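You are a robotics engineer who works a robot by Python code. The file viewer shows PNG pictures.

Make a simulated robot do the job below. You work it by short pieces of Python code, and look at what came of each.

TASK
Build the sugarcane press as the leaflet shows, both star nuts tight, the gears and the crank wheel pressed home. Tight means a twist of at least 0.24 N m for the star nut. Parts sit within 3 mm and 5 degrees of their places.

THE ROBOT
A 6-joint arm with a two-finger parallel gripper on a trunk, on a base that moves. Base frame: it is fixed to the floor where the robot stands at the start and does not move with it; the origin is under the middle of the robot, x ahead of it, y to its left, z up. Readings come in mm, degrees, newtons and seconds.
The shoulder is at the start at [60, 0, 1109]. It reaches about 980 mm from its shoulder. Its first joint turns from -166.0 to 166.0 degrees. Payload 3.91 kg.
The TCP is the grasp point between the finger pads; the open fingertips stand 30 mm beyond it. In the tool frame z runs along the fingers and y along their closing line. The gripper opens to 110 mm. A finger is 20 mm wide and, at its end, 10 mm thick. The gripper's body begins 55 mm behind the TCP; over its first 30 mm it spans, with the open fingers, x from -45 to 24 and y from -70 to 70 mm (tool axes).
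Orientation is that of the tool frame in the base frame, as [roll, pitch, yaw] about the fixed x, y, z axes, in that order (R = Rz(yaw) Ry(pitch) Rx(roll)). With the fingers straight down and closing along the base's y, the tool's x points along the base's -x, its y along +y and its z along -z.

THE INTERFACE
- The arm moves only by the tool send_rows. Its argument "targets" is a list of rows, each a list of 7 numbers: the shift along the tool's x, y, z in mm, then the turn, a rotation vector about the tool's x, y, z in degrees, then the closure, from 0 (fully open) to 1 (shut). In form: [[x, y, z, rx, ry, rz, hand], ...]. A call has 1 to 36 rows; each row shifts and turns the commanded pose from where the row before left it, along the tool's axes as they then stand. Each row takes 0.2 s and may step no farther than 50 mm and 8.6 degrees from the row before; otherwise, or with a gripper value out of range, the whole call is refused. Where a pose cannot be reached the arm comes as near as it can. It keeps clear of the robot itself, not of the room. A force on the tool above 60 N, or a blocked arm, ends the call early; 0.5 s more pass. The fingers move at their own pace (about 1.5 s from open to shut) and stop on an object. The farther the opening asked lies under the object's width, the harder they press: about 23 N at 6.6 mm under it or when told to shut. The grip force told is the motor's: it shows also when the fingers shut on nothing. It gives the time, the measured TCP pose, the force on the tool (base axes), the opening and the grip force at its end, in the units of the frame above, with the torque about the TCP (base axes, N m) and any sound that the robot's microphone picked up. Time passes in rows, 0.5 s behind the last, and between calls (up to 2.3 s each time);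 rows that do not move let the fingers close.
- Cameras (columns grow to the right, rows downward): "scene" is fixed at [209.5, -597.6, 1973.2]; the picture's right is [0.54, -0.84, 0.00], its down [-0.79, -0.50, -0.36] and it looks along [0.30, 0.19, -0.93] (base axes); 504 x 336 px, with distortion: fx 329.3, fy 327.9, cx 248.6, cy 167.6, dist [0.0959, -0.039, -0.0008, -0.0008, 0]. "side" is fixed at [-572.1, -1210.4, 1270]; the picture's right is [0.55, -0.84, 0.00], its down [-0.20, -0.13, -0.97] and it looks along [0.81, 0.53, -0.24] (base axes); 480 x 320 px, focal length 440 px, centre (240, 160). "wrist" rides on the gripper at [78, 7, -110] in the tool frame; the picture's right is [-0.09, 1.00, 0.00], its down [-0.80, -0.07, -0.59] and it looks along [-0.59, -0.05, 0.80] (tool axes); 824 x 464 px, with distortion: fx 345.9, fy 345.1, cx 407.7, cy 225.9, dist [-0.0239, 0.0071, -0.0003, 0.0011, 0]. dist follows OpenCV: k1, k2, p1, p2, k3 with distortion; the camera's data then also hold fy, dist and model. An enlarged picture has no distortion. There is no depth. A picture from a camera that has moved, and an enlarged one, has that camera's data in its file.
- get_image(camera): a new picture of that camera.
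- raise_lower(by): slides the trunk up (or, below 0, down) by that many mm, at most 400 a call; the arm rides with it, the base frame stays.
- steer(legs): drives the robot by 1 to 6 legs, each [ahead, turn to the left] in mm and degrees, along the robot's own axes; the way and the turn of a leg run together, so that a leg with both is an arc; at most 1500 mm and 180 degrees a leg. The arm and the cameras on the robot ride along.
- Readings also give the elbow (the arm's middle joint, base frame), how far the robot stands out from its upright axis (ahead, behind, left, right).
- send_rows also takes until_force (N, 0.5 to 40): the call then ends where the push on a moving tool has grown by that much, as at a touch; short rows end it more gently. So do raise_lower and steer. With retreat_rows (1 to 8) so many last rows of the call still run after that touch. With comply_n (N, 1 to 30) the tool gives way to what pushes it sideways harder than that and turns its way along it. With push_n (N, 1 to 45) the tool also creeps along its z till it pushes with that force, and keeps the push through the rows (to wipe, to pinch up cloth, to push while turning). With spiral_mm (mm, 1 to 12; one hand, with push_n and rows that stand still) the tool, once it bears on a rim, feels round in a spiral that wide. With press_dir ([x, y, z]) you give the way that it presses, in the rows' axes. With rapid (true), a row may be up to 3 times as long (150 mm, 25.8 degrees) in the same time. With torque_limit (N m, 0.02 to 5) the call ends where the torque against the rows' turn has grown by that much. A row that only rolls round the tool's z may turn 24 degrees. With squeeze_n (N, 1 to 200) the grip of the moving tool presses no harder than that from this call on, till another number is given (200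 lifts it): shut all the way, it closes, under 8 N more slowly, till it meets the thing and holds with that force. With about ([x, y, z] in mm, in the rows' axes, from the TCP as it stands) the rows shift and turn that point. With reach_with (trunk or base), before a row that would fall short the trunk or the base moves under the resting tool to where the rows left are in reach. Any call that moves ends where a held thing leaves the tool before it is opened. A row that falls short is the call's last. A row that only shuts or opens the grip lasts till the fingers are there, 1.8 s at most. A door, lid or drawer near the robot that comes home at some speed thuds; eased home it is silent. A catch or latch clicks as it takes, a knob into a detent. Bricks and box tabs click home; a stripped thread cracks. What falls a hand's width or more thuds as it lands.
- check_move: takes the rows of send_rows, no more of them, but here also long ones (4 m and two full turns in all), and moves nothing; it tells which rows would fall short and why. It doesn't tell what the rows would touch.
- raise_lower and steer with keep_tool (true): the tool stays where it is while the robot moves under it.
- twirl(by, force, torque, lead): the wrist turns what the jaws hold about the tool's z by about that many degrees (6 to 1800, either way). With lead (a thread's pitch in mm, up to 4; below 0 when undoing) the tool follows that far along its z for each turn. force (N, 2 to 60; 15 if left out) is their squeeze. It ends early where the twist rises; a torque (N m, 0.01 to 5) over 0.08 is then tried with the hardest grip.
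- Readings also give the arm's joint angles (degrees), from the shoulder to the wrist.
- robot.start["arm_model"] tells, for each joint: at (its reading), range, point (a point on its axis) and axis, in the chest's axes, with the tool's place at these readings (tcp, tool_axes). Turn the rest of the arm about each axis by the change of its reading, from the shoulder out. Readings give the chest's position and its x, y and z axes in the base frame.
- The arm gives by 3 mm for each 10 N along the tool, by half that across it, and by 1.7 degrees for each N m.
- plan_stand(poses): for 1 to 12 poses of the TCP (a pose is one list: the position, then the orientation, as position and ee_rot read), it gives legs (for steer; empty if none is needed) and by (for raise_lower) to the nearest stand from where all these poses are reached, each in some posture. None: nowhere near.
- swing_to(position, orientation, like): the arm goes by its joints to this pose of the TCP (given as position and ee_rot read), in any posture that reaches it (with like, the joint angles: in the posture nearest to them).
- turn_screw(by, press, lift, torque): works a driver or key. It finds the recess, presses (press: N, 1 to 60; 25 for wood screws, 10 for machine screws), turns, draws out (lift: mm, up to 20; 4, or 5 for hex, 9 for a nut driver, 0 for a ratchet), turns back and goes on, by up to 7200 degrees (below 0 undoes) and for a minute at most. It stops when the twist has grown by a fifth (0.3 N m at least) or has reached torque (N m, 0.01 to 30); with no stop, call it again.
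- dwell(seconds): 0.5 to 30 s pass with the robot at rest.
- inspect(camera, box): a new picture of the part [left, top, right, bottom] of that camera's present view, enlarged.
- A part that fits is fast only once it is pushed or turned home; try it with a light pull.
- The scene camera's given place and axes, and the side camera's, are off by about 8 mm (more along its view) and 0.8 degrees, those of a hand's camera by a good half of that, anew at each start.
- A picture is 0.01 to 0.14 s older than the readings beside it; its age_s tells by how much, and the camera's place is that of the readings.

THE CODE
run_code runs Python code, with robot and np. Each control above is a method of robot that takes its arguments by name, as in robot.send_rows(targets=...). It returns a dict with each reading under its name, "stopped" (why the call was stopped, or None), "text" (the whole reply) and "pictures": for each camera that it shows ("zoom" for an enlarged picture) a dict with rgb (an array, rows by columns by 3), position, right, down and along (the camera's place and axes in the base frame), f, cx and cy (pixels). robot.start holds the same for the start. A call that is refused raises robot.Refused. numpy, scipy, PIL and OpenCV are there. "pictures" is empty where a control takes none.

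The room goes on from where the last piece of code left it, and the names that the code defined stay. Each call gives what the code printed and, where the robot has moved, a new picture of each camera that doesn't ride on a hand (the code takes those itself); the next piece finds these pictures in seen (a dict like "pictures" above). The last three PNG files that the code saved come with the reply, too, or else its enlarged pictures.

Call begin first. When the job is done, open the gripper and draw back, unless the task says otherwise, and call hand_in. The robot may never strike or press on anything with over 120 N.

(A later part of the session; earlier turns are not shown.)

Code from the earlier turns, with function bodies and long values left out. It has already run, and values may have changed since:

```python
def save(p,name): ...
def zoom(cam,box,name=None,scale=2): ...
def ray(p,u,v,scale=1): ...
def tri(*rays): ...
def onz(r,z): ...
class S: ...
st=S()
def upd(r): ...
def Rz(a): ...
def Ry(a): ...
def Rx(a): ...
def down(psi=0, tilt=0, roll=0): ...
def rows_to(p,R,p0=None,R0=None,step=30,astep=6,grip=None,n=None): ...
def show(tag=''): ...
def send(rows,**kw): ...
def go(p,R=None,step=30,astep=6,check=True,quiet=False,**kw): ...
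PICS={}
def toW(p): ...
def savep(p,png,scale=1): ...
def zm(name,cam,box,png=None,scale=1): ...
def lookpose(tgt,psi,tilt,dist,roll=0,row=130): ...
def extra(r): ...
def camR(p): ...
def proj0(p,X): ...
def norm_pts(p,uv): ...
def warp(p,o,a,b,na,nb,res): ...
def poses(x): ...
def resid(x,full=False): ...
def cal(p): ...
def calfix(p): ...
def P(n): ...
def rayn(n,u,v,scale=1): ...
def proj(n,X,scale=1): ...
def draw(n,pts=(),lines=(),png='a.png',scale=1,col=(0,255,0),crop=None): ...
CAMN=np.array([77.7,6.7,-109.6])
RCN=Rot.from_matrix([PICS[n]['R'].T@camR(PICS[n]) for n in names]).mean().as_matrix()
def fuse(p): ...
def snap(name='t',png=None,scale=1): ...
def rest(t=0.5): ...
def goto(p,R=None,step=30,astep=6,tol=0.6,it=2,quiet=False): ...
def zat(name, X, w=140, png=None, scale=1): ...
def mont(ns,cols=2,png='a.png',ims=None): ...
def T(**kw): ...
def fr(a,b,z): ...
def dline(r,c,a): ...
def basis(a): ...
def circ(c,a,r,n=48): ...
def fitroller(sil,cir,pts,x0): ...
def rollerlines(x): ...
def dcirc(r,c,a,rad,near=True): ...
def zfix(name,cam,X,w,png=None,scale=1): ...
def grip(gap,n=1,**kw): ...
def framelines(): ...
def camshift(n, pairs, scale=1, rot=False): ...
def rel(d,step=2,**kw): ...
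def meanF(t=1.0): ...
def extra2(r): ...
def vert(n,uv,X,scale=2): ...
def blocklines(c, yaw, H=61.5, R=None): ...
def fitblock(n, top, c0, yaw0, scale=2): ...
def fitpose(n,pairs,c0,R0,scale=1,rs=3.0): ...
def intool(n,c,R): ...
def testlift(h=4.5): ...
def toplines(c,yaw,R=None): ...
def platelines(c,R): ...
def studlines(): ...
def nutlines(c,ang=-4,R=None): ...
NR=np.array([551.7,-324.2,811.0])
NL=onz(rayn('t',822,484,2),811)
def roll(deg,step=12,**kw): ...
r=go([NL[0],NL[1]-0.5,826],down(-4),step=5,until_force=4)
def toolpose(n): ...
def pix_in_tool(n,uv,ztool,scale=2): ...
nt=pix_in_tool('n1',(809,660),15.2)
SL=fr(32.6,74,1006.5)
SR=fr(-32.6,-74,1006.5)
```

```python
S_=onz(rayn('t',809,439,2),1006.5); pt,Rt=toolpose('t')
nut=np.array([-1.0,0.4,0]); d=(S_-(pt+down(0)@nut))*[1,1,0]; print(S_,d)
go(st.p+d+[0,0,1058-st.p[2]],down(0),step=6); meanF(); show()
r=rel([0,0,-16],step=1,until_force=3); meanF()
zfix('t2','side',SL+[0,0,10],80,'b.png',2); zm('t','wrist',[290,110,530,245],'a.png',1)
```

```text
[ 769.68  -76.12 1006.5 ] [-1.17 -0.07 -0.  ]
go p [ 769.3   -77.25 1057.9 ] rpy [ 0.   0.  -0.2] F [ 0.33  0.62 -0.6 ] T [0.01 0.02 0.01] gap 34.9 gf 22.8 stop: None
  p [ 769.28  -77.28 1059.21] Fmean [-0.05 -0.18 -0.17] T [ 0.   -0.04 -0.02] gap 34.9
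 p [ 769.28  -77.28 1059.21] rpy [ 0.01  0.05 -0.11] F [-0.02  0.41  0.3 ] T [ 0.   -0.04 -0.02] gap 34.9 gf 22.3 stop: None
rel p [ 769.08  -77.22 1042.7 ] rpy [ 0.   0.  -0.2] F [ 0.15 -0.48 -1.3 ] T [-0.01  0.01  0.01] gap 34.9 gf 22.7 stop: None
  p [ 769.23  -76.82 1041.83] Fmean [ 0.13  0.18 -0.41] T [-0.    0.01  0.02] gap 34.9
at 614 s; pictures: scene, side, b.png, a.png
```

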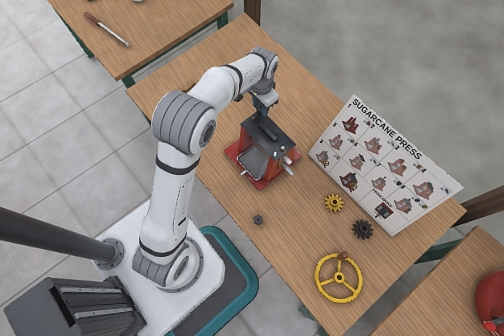

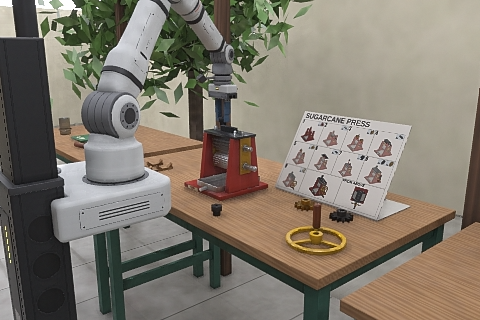

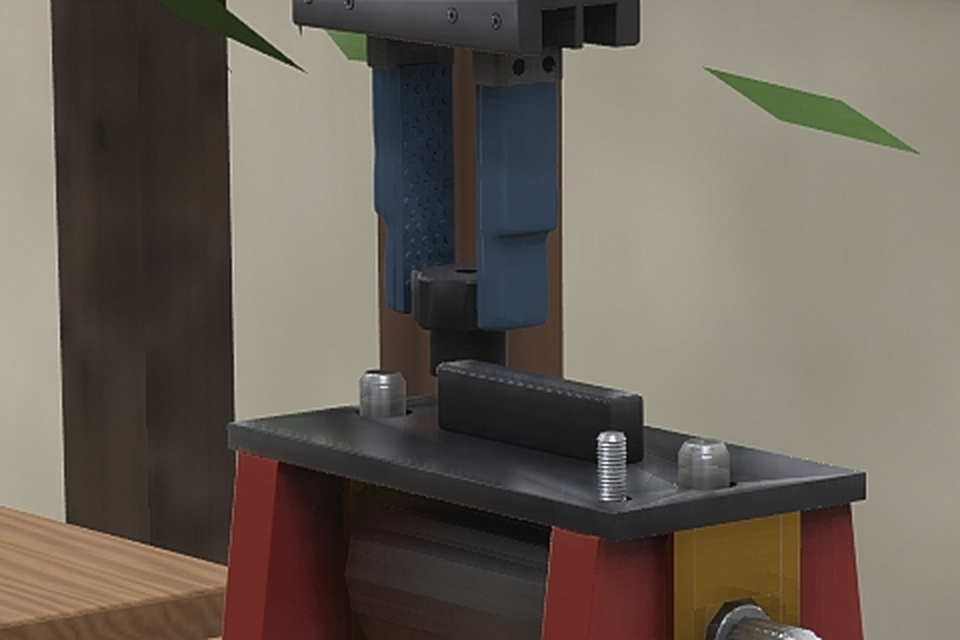

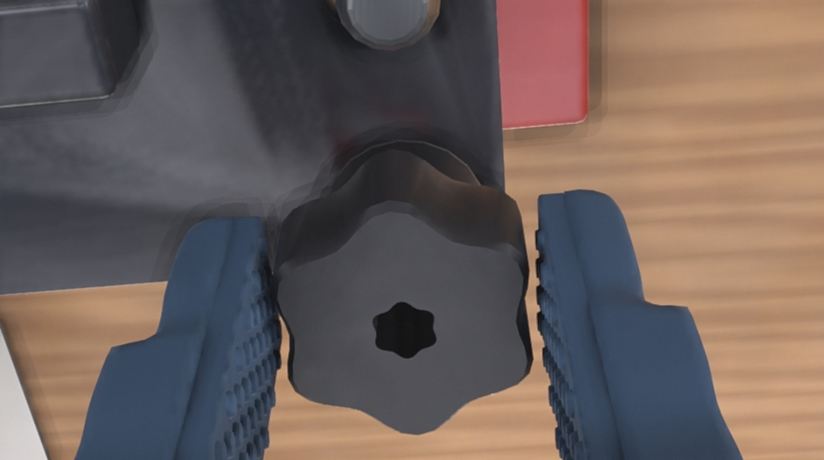

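```python
r=rel([0,0,-10],step=1,until_force=3); meanF(); print(st.last['joint angles'])
zm('t','wrist',[290,110,530,245],'a.png',1)
```

```text
>> stopped in row 4: the force on the tool changed by as much as was asked; the commanded pose now lies on the row's line, as far along as the tool got
rel p [ 769.86  -76.35 1040.  ] rpy [ 0.1 -0.1  0. ] F [ 1.39  2.62 -1.6 ] T [-0.03 -0.14  0.01] gap 34.9 gf 23.2 stop: stopped in row 4: the force on the tool changed by as much as was asked; the commanded pose now lies on the row's line, as far along as the tool got
  p [ 769.15  -75.87 1039.04] Fmean [ 1.37  2.45 -1.72] T [ 0.  -0.1  0. ] gap 34.9
[-22.8, 29.9, 0.0, 96.9, -0.1, 53.0, 22.5]
at 617 s; pictures: scene, side, a.png
```

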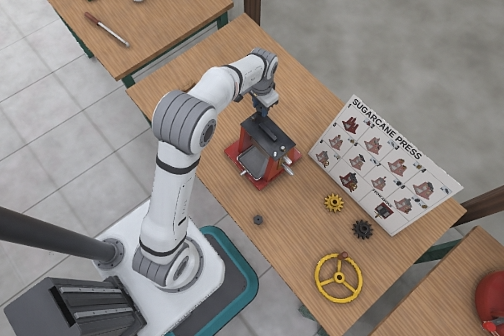

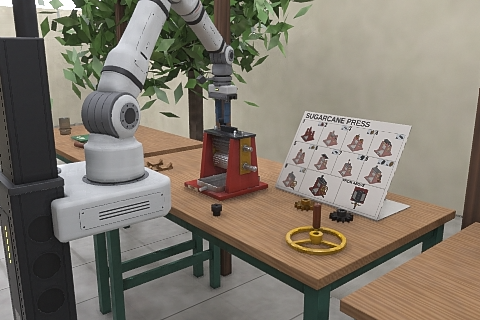

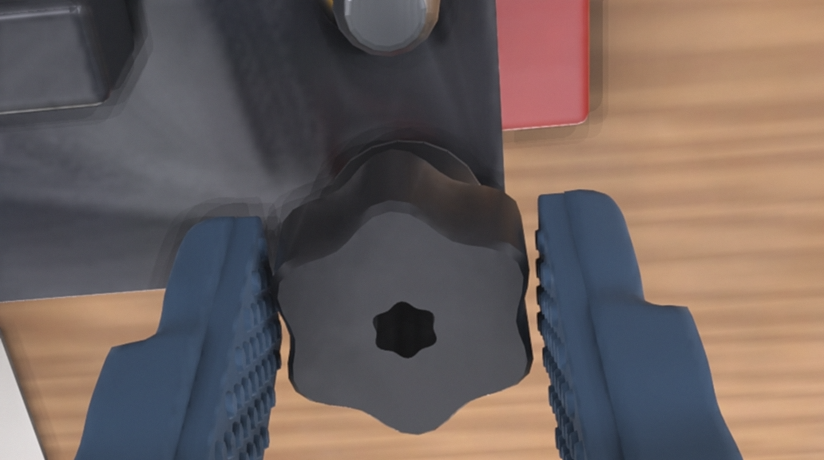

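```python
rel([0.2,0.4,-0.3]); meanF()
zfix('s0','side',SL+[0,0,5],80)
r=upd(robot.twirl(by=360,force=15,torque=0.35,lead=1.25)); print(r['text']); st.grip=1-r['finger_gap']/110; rest(); show()
zfix('s1','side',SL+[0,0,5],80); mont(['s0','s1'],png='b.png'); zm('t','wrist',[290,110,530,245],'a.png',1)
```

```text
rel p [ 769.83  -76.25 1039.9 ] rpy [-0.2 -0.1 -0.1] F [ 0.97 -0.44  0.9 ] T [-0.11 -0.12  0.  ] gap 34.9 gf 22.6 stop: None
  p [ 769.07  -75.93 1039.04] Fmean [ 1.81 -1.36  0.55] T [-0.09 -0.09 -0.01] gap 34.9
clock: 644.2
position: [715.7, -298.1, 1039.5]
ee_rot: [179.6, 0.0, 162.6]
ft_force: [0.1, 0.4, 0.2]
mean force: [-0.03, -0.03, -0.24]
wrist_torque: [0.02, 0.02, 0.02]
finger_gap: 54.4
gripper_force: 0.0
joint angles: [-22.6, 30.1, 0.0, 96.7, 0.4, 52.9, 22.4]
elbow: [394.7, -325.0, 1436.3]
trunk travel left (down, up): [-534.0, 76.0]
robot x, y, heading: [101.3, -331.9, -17.3]
stands out: [626.0, 260.0, 270.0, 263.0]
chest position: [106.6, -332.2, 1109.2]
chest axes: [[0.9543, -0.2987, -0.0002], [0.2987, 0.9543, -0.0001], [0.0002, 0.0, 1.0]]
fingers rolled: 360.0
strokes: 4
 p [ 770.16  -76.83 1039.41] rpy [ 0.4  -0.09 -0.43] F [-0.99 -0.51  1.1 ] T [ 0.    0.   -0.01] gap 54.4 gf 0.0 stop: None
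tile 480 320
at 645 s; pictures: scene, side, b.png, a.png
```

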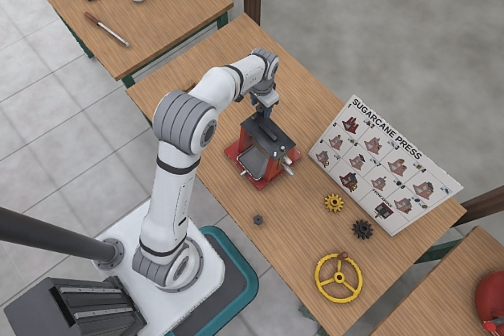

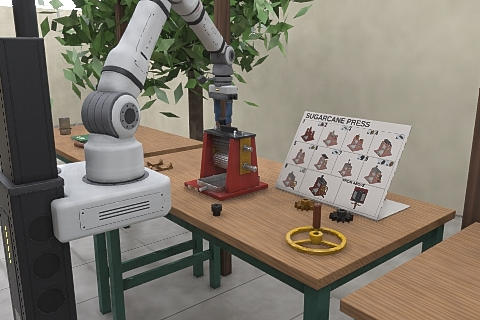

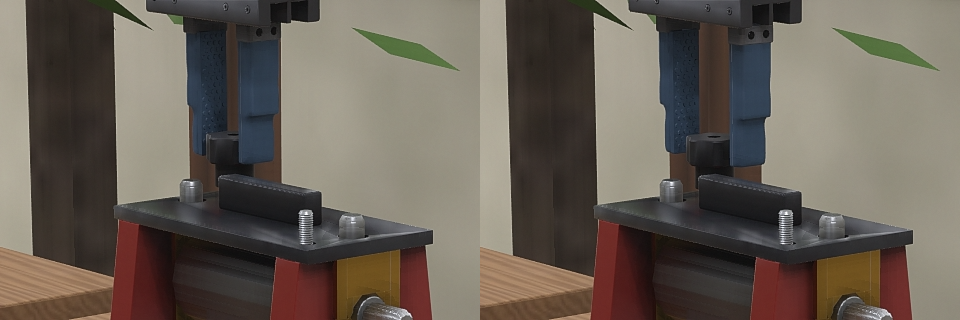

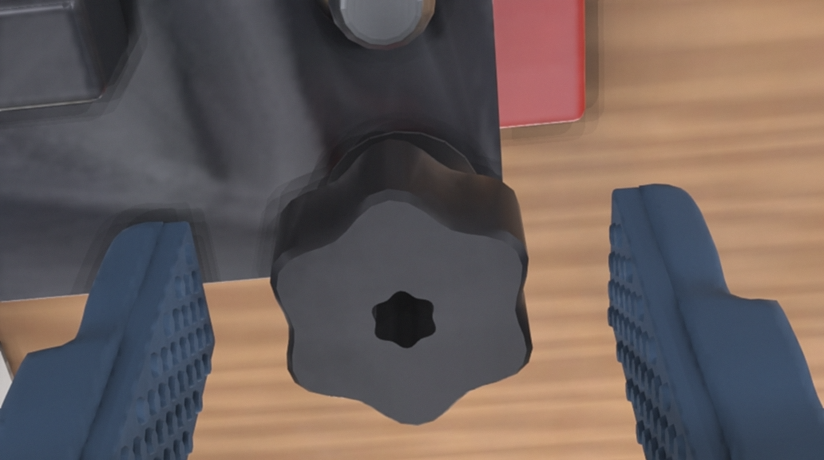

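```python
r=upd(robot.twirl(by=1800,force=15,torque=0.35,lead=1.25)); print(r['text']); st.grip=1-r['finger_gap']/110; rest(); show()
zfix('s2','side',SL+[0,0,5],80); mont(['s1','s2'],png='b.png'); zm('t','wrist',[290,110,530,245],'a.png',1)
```

```text
clock: 706.2
position: [715.8, -299.7, 1035.8]
ee_rot: [179.9, -0.3, 32.0]
ft_force: [0.0, 0.4, 0.8]
mean force: [-0.03, -0.09, -0.01]
wrist_torque: [0.01, 0.0, -0.03]
finger_gap: 54.4
gripper_force: 0.0
joint angles: [-22.8, 30.5, 0.0, 96.8, 0.1, 52.4, 153.4]
elbow: [399.3, -327.5, 1435.3]
trunk travel left (down, up): [-534.0, 76.0]
robot x, y, heading: [101.3, -331.9, -17.3]
stands out: [651.0, 260.0, 294.0, 263.0]
chest position: [106.6, -332.2, 1109.2]
chest axes: [[0.9543, -0.2987, -0.0002], [0.2987, 0.9543, 0.0], [0.0002, 0.0, 1.0]]
fingers rolled: 1030.0
strokes: 7
 p [ 771.03  -76.39 1034.78] rpy [   0.05    0.27 -131.02] F [-0.08 -0.76  0.3 ] T [-0.01 -0.01  0.01] gap 54.4 gf 0.1 stop: None
tile 480 320
at 707 s; pictures: scene, side, b.png, a.png
```

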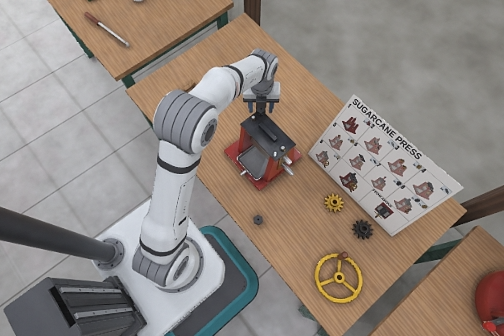

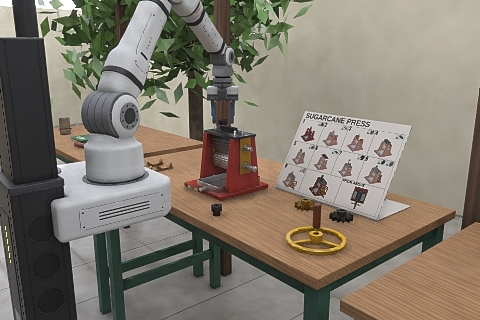

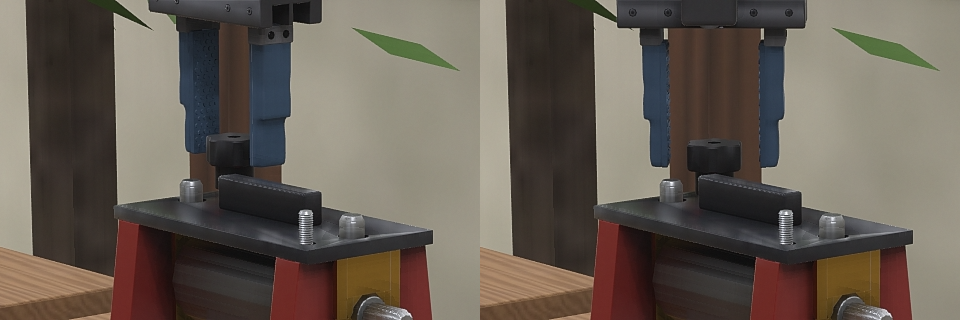

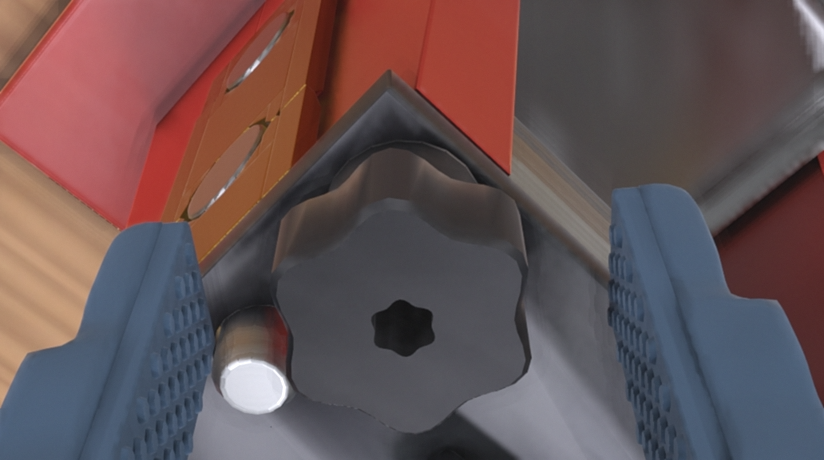

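```python
print(r['stopped'],[k for k in r.keys()])
r=upd(robot.twirl(by=720,force=15,torque=0.35,lead=1.25)); print(r['text']); st.grip=1-r['finger_gap']/110; rest(); show()
zfix('s3','side',SL+[0,0,5],80); mont(['s2','s3'],png='b.png'); zm('t','wrist',[290,110,530,245],'a.png',1)
```

```text
None ['stopped', 'text', 'clock', 'position', 'ee_rot', 'ft_force', 'mean force', 'wrist_torque', 'finger_gap', 'gripper_force', 'joint angles', 'elbow', 'trunk travel left (down, up)', 'robot x, y, heading', 'stands out', 'chest position', 'chest axes', 'fingers rolled', 'strokes', 'pictures']
clock: 739.5
position: [715.8, -299.2, 1033.9]
ee_rot: [179.7, 0.4, -177.8]
ft_force: [1.1, -0.3, 0.0]
mean force: [-0.03, -0.09, -0.1]
wrist_torque: [-0.03, 0.0, -0.03]
finger_gap: 53.7
gripper_force: 0.0
joint angles: [-22.7, 30.6, 0.0, 96.9, 0.3, 52.1, 2.9]
elbow: [399.0, -327.2, 1434.5]
trunk travel left (down, up): [-534.0, 76.0]
robot x, y, heading: [101.3, -331.9, -17.3]
stands out: [626.0, 260.0, 275.0, 263.0]
chest position: [106.6, -332.2, 1109.2]
chest axes: [[0.9543, -0.2987, -0.0002], [0.2987, 0.9543, 0.0], [0.0002, 0.0, 1.0]]
fingers rolled: 183.0
strokes: 4
stopped: the twist at the wrist rose to the torque asked for
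 p [ 771.5   -76.33 1033.66] rpy [ 0.23 -0.37 19.15] F [-1.03 -0.73 -0.3 ] T [ 0.    0.   -0.04] gap 53.7 gf 0.1 stop: None
tile 480 320
at 740 s; pictures: scene, side, b.png, a.png
```

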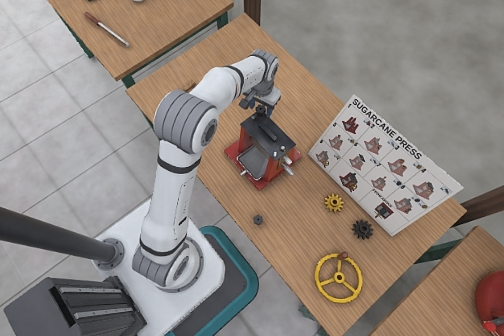

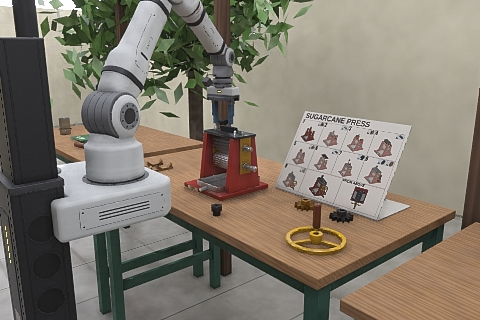

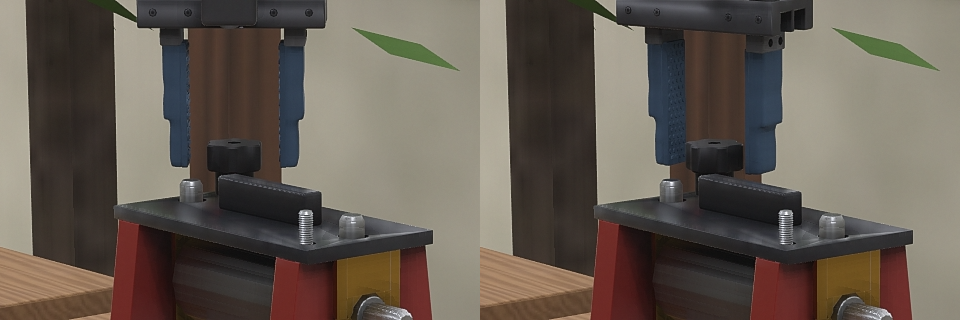

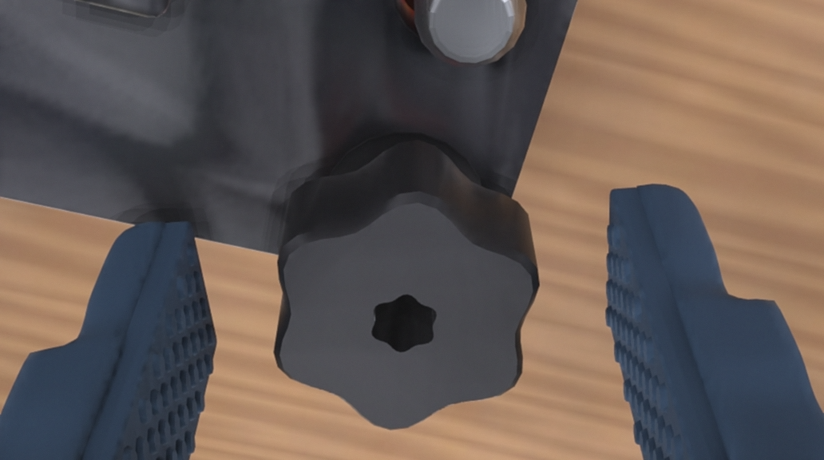

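```python
def meanT(n=4):
    Ts=[]
    for i in range(n):
        upd(robot.dwell(seconds=0.5)); Ts.append(st.T.copy())
    return np.mean(Ts,0)
def checknut(tag,lim=0.30):
    T0=meanT(); zm(tag+'a','wrist',[290,110,530,245])
    grip(0,squeeze_n=200); print('grip T',meanT()-T0); tot=0
    for i in range(16):
        send([[0,0,0,0,0,0.4,1]]); tot+=0.4; Tz=(meanT(3)-T0)[2]; print(round(tot,1),'Tz',round(Tz,3),'F',st.F,'yaw',st.last['ee_rot'][2])
        if abs(Tz)>lim: break
    send([[0,0,0,0,0,-min(tot,0.6),1]]); grip(54); send([[0,0,0,0,0,-(tot-min(tot,0.6)),st.grip]]); rest()
    zm(tag+'b','wrist',[290,110,530,245]); mont([tag+'a',tag+'b'])
checknut('cn')
```

```text
>> mean force: [0.15, -0.06, 0.02]
grip p [ 772.19  -76.79 1034.3 ] rpy [ 0.3 -0.3 18.8] F [-1.01 -0.1  -0.1 ] T [0.07 0.   0.05] gap 34.5 gf 22.9 stop: None
grip T [-0.    0.03  0.08]
0.4 Tz 0.079 F [-0.88  0.15  0.5 ] yaw -178.2
0.8 Tz 0.192 F [-0.02 -0.63  1.2 ] yaw -178.3
1.2 Tz 0.196 F [-0.12  0.07  0.7 ] yaw -178.8
1.6 Tz 0.242 F [-0.56  0.46  0.8 ] yaw -179.6
2.0 Tz 0.119 F [-0.35  0.1   0.4 ] yaw -179.8
2.4 Tz 0.196 F [-0.05 -0.54  0.5 ] yaw 180.0
2.8 Tz 0.232 F [ 2.02 -2.83  1.1 ] yaw 179.2
3.2 Tz 0.139 F [ 1.72 -2.19  1.1 ] yaw 179.0
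3.6 Tz 0.173 F [ 0.95 -2.43  0.8 ] yaw 178.7
4.0 Tz 0.156 F [ 2.57 -2.25  0.3 ] yaw 178.4
4.4 Tz 0.226 F [ 1.3  -2.53  0.5 ] yaw 177.8
4.8 Tz 0.159 F [-0.41 -1.07  0.5 ] yaw 177.4
5.2 Tz 0.156 F [-0.21  0.35  0.3 ] yaw 177.2
5.6 Tz 0.236 F [-1.31 -0.5   0.4 ] yaw 176.6
6.0 Tz 0.126 F [-0.27 -0.5   0.2 ] yaw 176.3
6.4 Tz 0.192 F [ 1.39 -2.5   0.  ] yaw 176.0
   >> mean force: [0.47, -0.89, 0.03]
grip p [ 771.27  -75.82 1032.8 ] rpy [ 0.3 -0.4 13. ] F [-0.4   0.29 -0.2 ] T [-0.02  0.03 -0.01] gap 54.5 gf 0.0 stop: None
tile 824 460
at 777 s; pictures: scene, side, a.png
```

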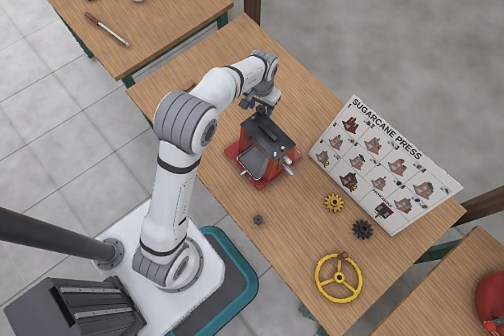

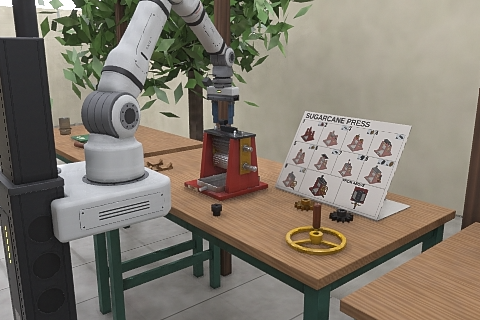

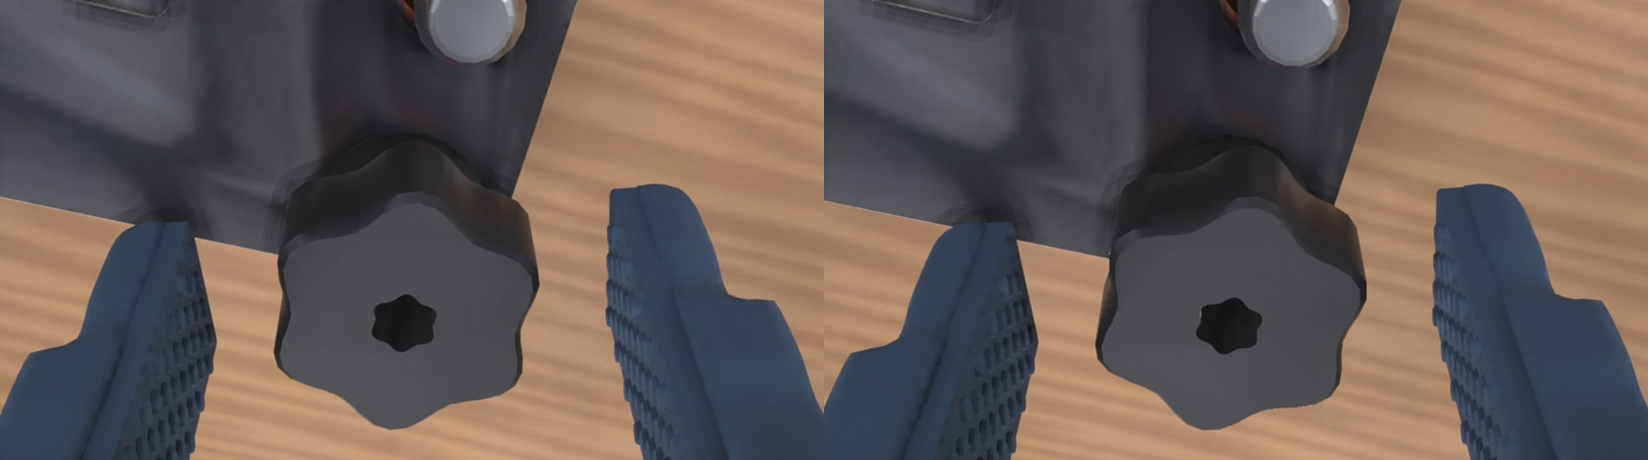

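```python
def nutprobe(lims,deg=10,rate=0.5):
    for lim in lims:
        grip(0); T0=meanT(3); y0=st.last['ee_rot'][2]
        r=upd(robot.send_rows(targets=[[0,0,0,0,0,rate,1]]*int(deg/rate),torque_limit=lim)); T1=st.T.copy(); T2=meanT(3)
        dy=(y0-st.last['ee_rot'][2]+180)%360-180
        print('lim',lim,'T0',round(T0[2],3),'end',round(T1[2],3),'rest',round(T2[2],3),'turned',round(dy,1),'|',r['stopped']); extra2(r)
        grip(44)
zm('cna','wrist',[290,110,530,245]); yaw0=st.last['ee_rot'][2]
nutprobe([0.22,0.28])
```

```text
>> mean force: [-0.23, 0.13, 0.33]
grip p [ 771.55  -77.09 1034.3 ] rpy [ 0.3 -0.3 18.8] F [ 0.09 -0.29  0.3 ] T [-0.02 -0.02  0.01] gap 34.1 gf 22.8 stop: None
lim 0.22 T0 0.013 end -0.01 rest -0.06 turned 0.2 | stopped in row 3: the torque grew by the amount asked; the commanded pose is now the measured one
   >> stopped in row 3: the torque grew by the amount asked; the commanded pose is now the measured one
   >> mean force: [-0.02, 0.29, 0.33]
grip p [ 771.74  -77.03 1034.  ] rpy [ 0.2 -0.4 18.6] F [-0.17  0.89  0.2 ] T [0.   0.02 0.01] gap 44.1 gf 0.1 stop: None
   >> mean force: [-0.53, -0.05, -0.2]
grip p [ 771.71  -76.93 1033.9 ] rpy [ 0.2 -0.4 18.6] F [-1.23  0.25 -0.3 ] T [-0.03  0.01 -0.01] gap 33.9 gf 22.5 stop: None
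lim 0.28 T0 0.003 end -0.04 rest -0.047 turned 0.3 | stopped in row 4: the torque grew by the amount asked; the commanded pose is now the measured one
   >> stopped in row 4: the torque grew by the amount asked; the commanded pose is now the measured one
   >> mean force: [0.06, 0.01, 0.64]
grip p [ 772.88  -75.95 1034.4 ] rpy [ 0.4 -0.4 18.3] F [-0.65  0.43  0.6 ] T [-0.    0.01 -0.01] gap 44.1 gf 0.0 stop: None
at 788 s; pictures: scene, side, 996_zoom.png
```

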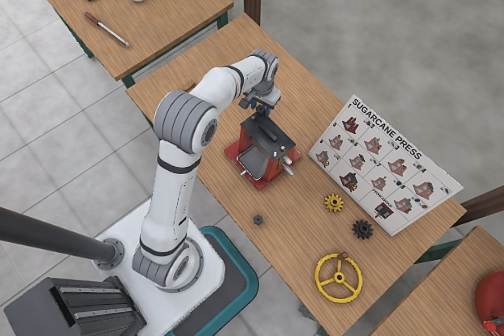

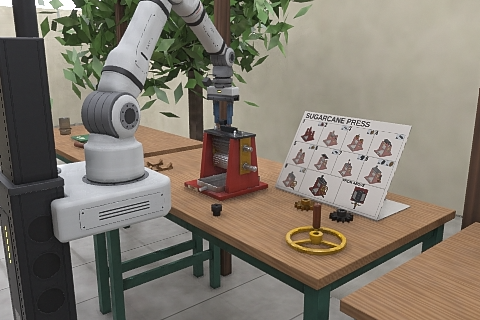

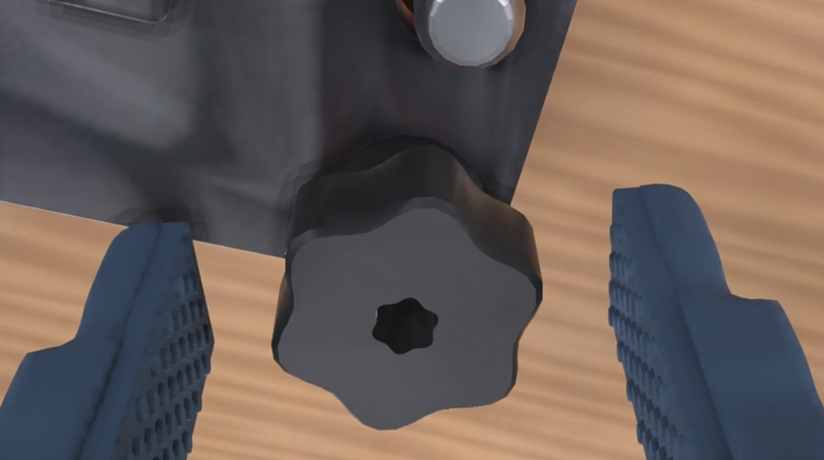

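```python
nutprobe([0.33,0.38],deg=12); rest(); zm('cnb','wrist',[290,110,530,245]); mont(['cna','cnb'])
```

```text
>> mean force: [-0.34, 0.18, 0.76]
grip p [ 772.94  -75.83 1034.7 ] rpy [ 0.4 -0.4 18.3] F [-0.68 -0.52  2.9 ] T [-0.02  0.04  0.02] gap 34.2 gf 23.0 stop: None
lim 0.33 T0 -0.02 end -0.06 rest -0.033 turned 0.3 | stopped in row 4: the torque grew by the amount asked; the commanded pose is now the measured one
   >> stopped in row 4: the torque grew by the amount asked; the commanded pose is now the measured one
   >> mean force: [0.1, -0.31, 0.17]
grip p [ 773.16  -75.86 1034.4 ] rpy [ 0.3 -0.4 18. ] F [-0.62  0.33  0.2 ] T [0.01 0.03 0.01] gap 44.2 gf 0.0 stop: None
   >> mean force: [0.18, 0.04, 0.36]
grip p [ 773.23  -75.74 1034.2 ] rpy [ 0.3 -0.3 18.1] F [-0.35 -1.26  0.2 ] T [ 0.03 -0.01  0.05] gap 34.2 gf 23.3 stop: None
lim 0.38 T0 -0.007 end -0.01 rest -0.017 turned 0.4 | stopped in row 4: the torque grew by the amount asked; the commanded pose is now the measured one
   >> stopped in row 4: the torque grew by the amount asked; the commanded pose is now the measured one
   >> mean force: [-0.21, 0.1, 0.21]
grip p [ 772.54  -75.53 1033.1 ] rpy [ 0.3 -0.2 17.7] F [ 0.91 -0.24 -0.4 ] T [-0.   -0.02 -0.03] gap 44.1 gf 0.1 stop: None
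tile 824 460
at 800 s; pictures: scene, side, a.png
```

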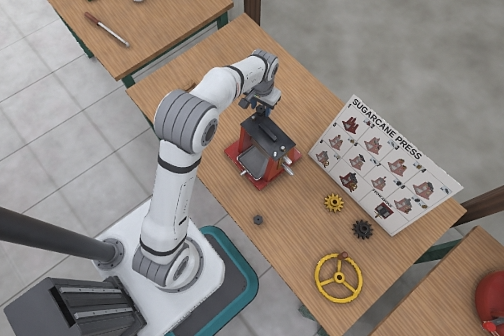

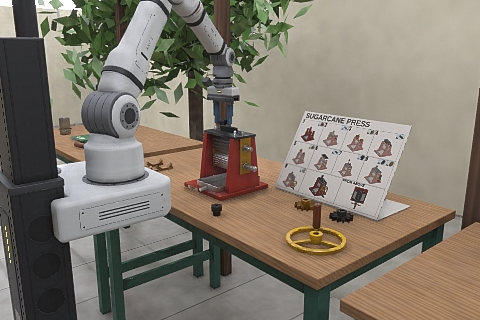

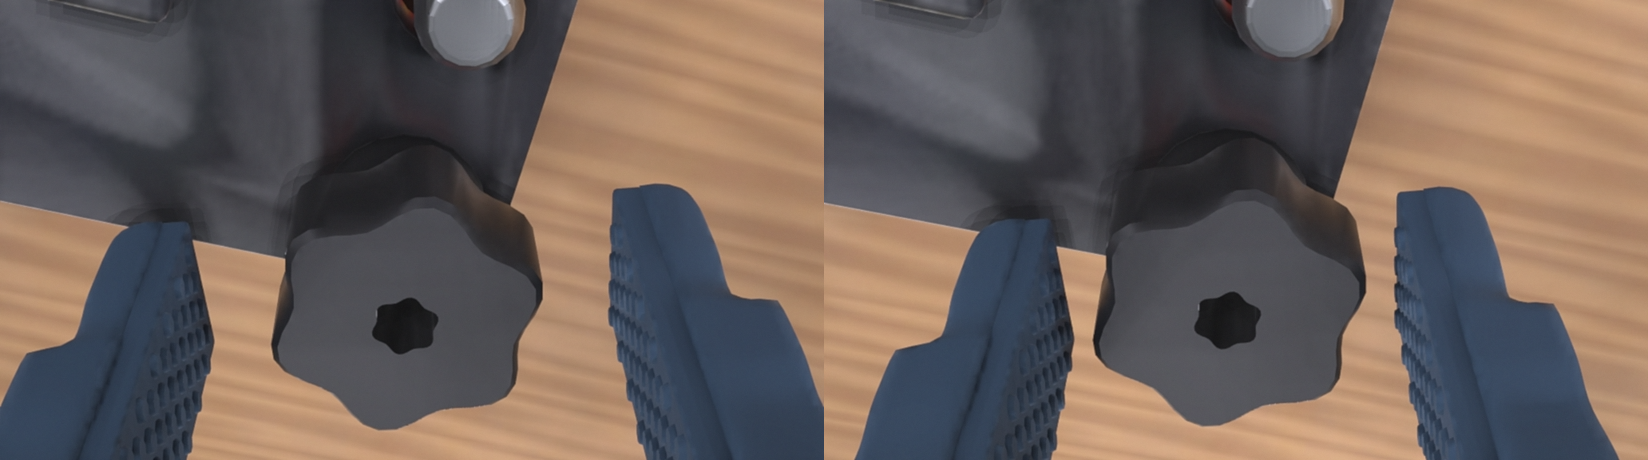

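```python
grip(54); rel([0,0,55],step=8,until_force=6); rest()
go([640,-250,1090],down(-4)); go([575,-324,930],down(-4),step=20); go([560,-324,875],down(-4),step=12); rest()
print(robot.check_move(targets=rows_to([NR[0],NR[1],826],down(-4),step=8))['text'])
goto([NR[0]+2,NR[1]-0.5,858],down(-4),step=8,it=0); print(st.last['joint angles'])
zat('t',NR,240); draw('t',lines=nutlines(NR),scale=2);
```

```text
>> mean force: [0.23, 0.0, -0.03]
grip p [ 773.21  -76.37 1035.4 ] rpy [ 0.3 -0.2 17.7] F [ 1.04  0.01 -0.1 ] T [0.01 0.01 0.  ] gap 53.7 gf 0.1 stop: None
rel p [ 772.84  -76.17 1088.7 ] rpy [ 0.3 -0.2 17.7] F [-0.69  0.21 -0.3 ] T [-0.02  0.03 -0.02] gap 53.7 gf 0.0 stop: None
go p [ 639.71 -249.89 1090.7 ] rpy [ 0.  0. -4.] F [-0.5   0.27  0.2 ] T [-0.02  0.02  0.02] gap 53.7 gf 0.1 stop: None
go p [ 576.5  -324.95  931.  ] rpy [-0.1  0.  -4. ] F [-0.18  0.57 -0.4 ] T [0.   0.03 0.02] gap 53.7 gf 0.0 stop: None
go p [ 558.57 -323.11  874.7 ] rpy [-0.1  0.1 -4. ] F [0.72 1.06 0.7 ] T [-0.04 -0.    0.01] gap 53.7 gf 0.0 stop: None
every row is in reach
at p [ 553.88 -324.61  857.4 ] rpy [ 0.3  -0.13 -4.04] F [-0.04 -0.22 -0.3 ] T [ 0.   -0.01  0.02] gap 53.7 gf 0.2 stop: None
[7.1, 31.4, 0.0, 145.7, 5.9, 2.8, -9.3]
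at 812 s; pictures: scene, side, a.png
```

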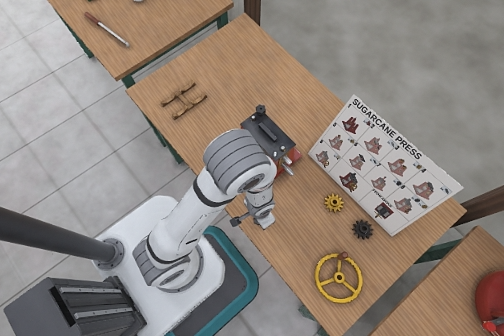

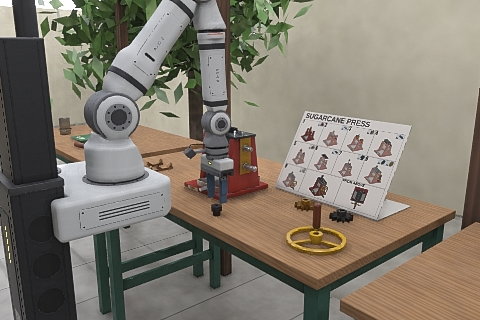

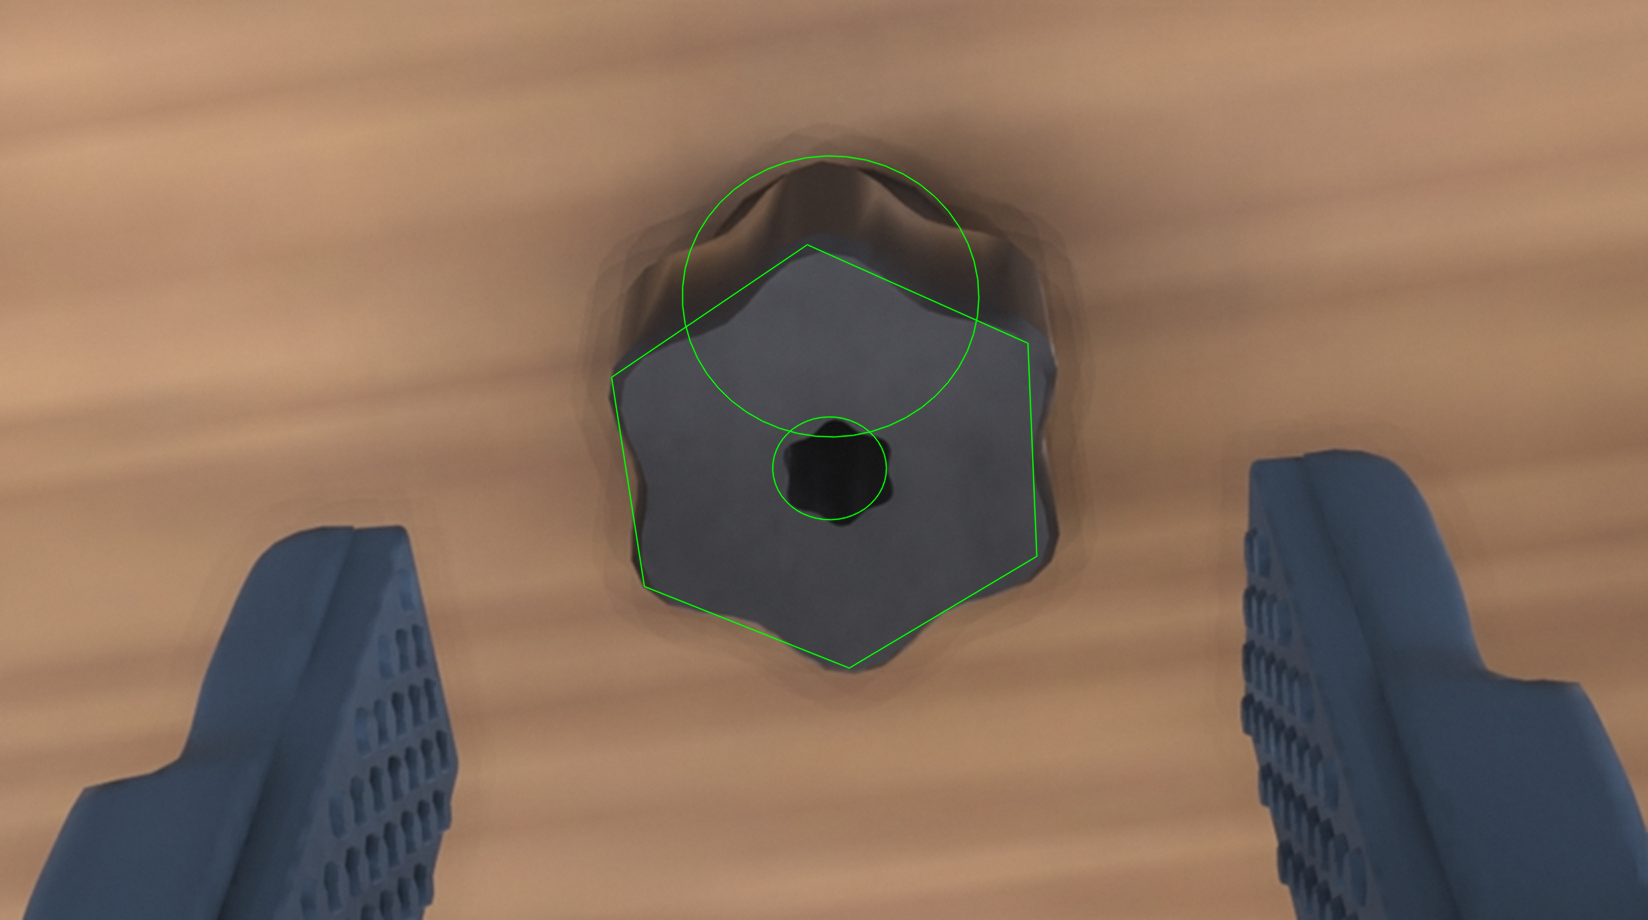

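```python
NR=onz(rayn('t',838,472,2),811); print(NR)
r=go([NR[0]-0.7,NR[1]-0.4,826],down(-4),step=3,until_force=4); rest(); show(); print(st.last['joint angles'])
assert not r['stopped']
zm('n0','wrist',[290,110,530,245]); 
grip(0,squeeze_n=200); meanF(); 
testlift(4); zm('n1','wrist',[290,110,530,245],'b.png',2); mont(['n0','n1']); print(st.last['joint angles'])
```

```text
[ 552.08 -323.59  811.  ]
go p [ 554.14 -324.67  825.6 ] rpy [ 0.2  0.1 -4. ] F [-0.14 -0.57 -0.4 ] T [-0.01 -0.03  0.  ] gap 53.7 gf 0.0 stop: None
 p [ 552.02 -324.05  825.42] rpy [ 0.09  0.05 -4.02] F [0.69 1.15 0.1 ] T [-0.    0.01  0.  ] gap 53.7 gf 0.1 stop: None
[6.9, 37.7, 0.0, 144.8, -1.1, -2.6, -2.3]
   >> mean force: [-0.37, -0.06, 0.38]
grip p [ 554.3  -324.52  825.6 ] rpy [ 0.1  0.1 -4. ] F [ 0.14 -0.79  0.6 ] T [-0.01  0.01 -0.01] gap 35.0 gf 22.7 stop: None
  p [ 552.19 -324.02  825.2 ] Fmean [-0.36  0.02  0.65] T [ 0.01 -0.01 -0.02] gap 35.0
rel p [ 552.95 -325.56  830.  ] rpy [ 0.1  0.1 -4. ] F [0.07 0.44 0.3 ] T [-0.01 -0.   -0.02] gap 35.0 gf 22.8 stop: None
  p [ 552.34 -324.76  828.82] Fmean [ 0.04  0.15 -0.14] T [0.03 0.01 0.04] gap 35.0
  p [ 551.86 -324.17  828.61] Fmean [ 0.17 -0.09 -0.22] T [-0.04  0.03  0.03] gap 35.0
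tile 824 460
[6.9, 37.0, 0.0, 145.1, -1.1, -2.1, -2.2]
at 823 s; pictures: scene, side, b.png, a.png
```

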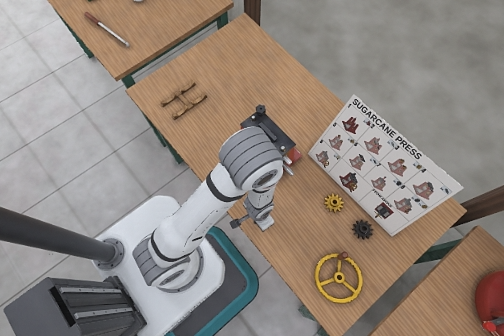

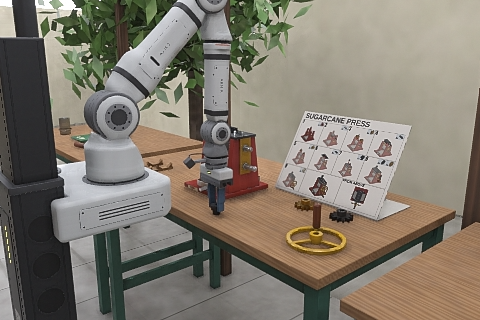

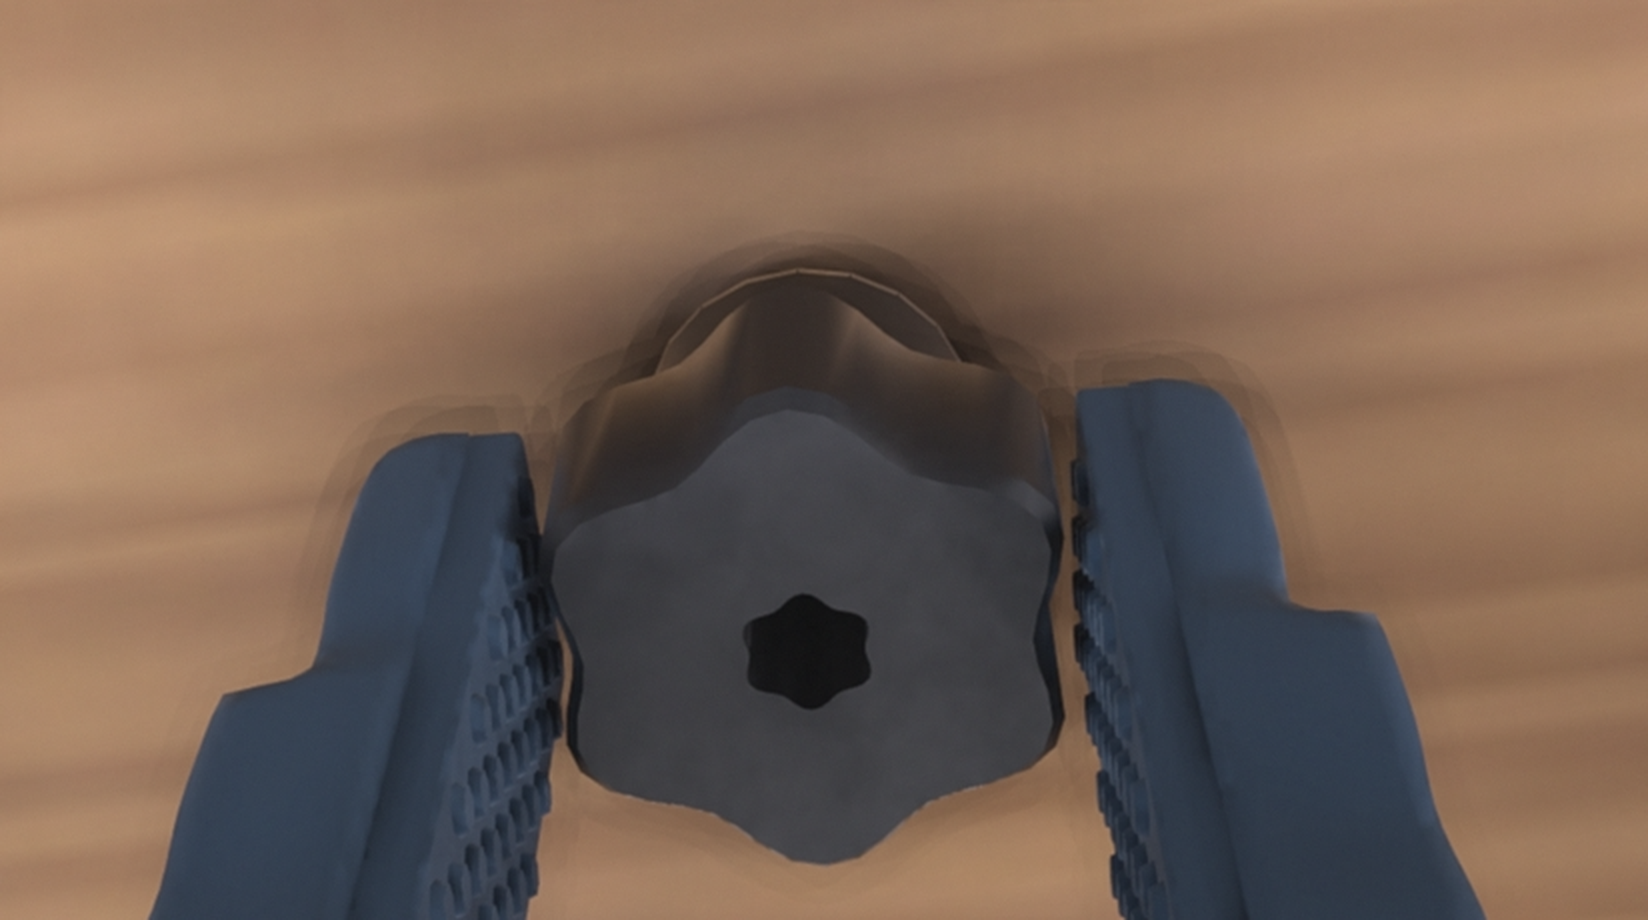

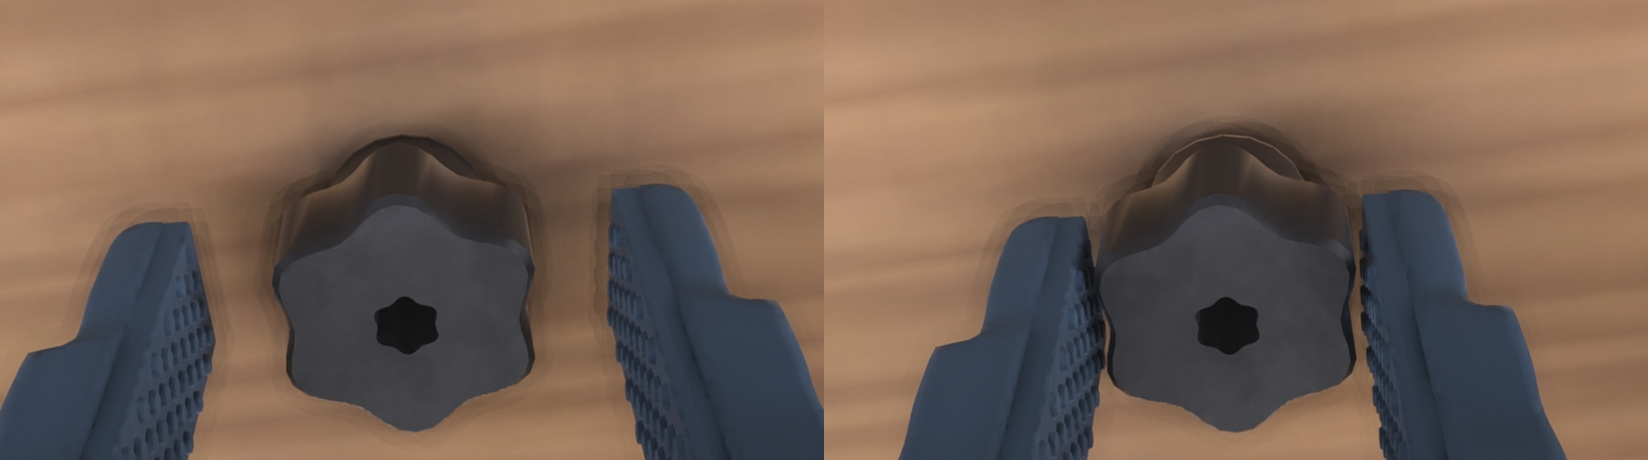

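```python
nt=pix_in_tool('n1',(807,652),14.4); print('nut top in tool',nt)
rel([10,0,35],step=3); rest(); print(st.last['joint angles']); go([585,-324,1000],down(0),step=15); go([620,-290,1100],down(0),step=20); meanF()
assert st.last['finger_gap']>33
goto(SR+[0,-0.5,93],down(0),step=20,it=1); print(st.last['joint angles'])
zm('t','wrist',[330,90,490,180]); draw('t',lines=[circ(SR,[0,0,1],3),circ(SR-[0,0,18],[0,0,1],4)],scale=2);
```

```text
nut top in tool [-0.29  0.36 14.4 ]
rel p [ 562.69 -324.25  864.2 ] rpy [ 0.1  0.1 -4. ] F [ 0.26  0.18 -0.1 ] T [ 0.02  0.01 -0.01] gap 35.0 gf 23.4 stop: None
[6.6, 30.4, 0.0, 144.5, 0.5, 5.1, -3.4]
go p [ 584.47 -325.02 1002.8 ] rpy [-0.3 -0.1  0. ] F [ 0.4  -0.29  0.1 ] T [ 0.02 -0.02  0.02] gap 35.0 gf 23.1 stop: None
go p [ 619.72 -289.15 1098.9 ] rpy [-0.3  0.   0. ] F [ 0.04  0.22 -0.2 ] T [-0.03  0.04 -0.02] gap 35.0 gf 22.9 stop: None
  p [ 620.15 -289.08 1098.9 ] Fmean [-0.07  0.09 -0.35] T [-0.02 -0.03  0.05] gap 35.0
at p [ 704.6  -224.58 1101.47] rpy [ 0.01 -0.29 -0.07] F [ 0.03 -0.1  -0.2 ] T [-0.03 -0.02 -0.04] gap 35.0 gf 22.5 stop: None
[-8.4, 12.9, 0.0, 112.6, -0.1, 54.2, 8.1]
at 834 s; pictures: scene, side, a.png
```

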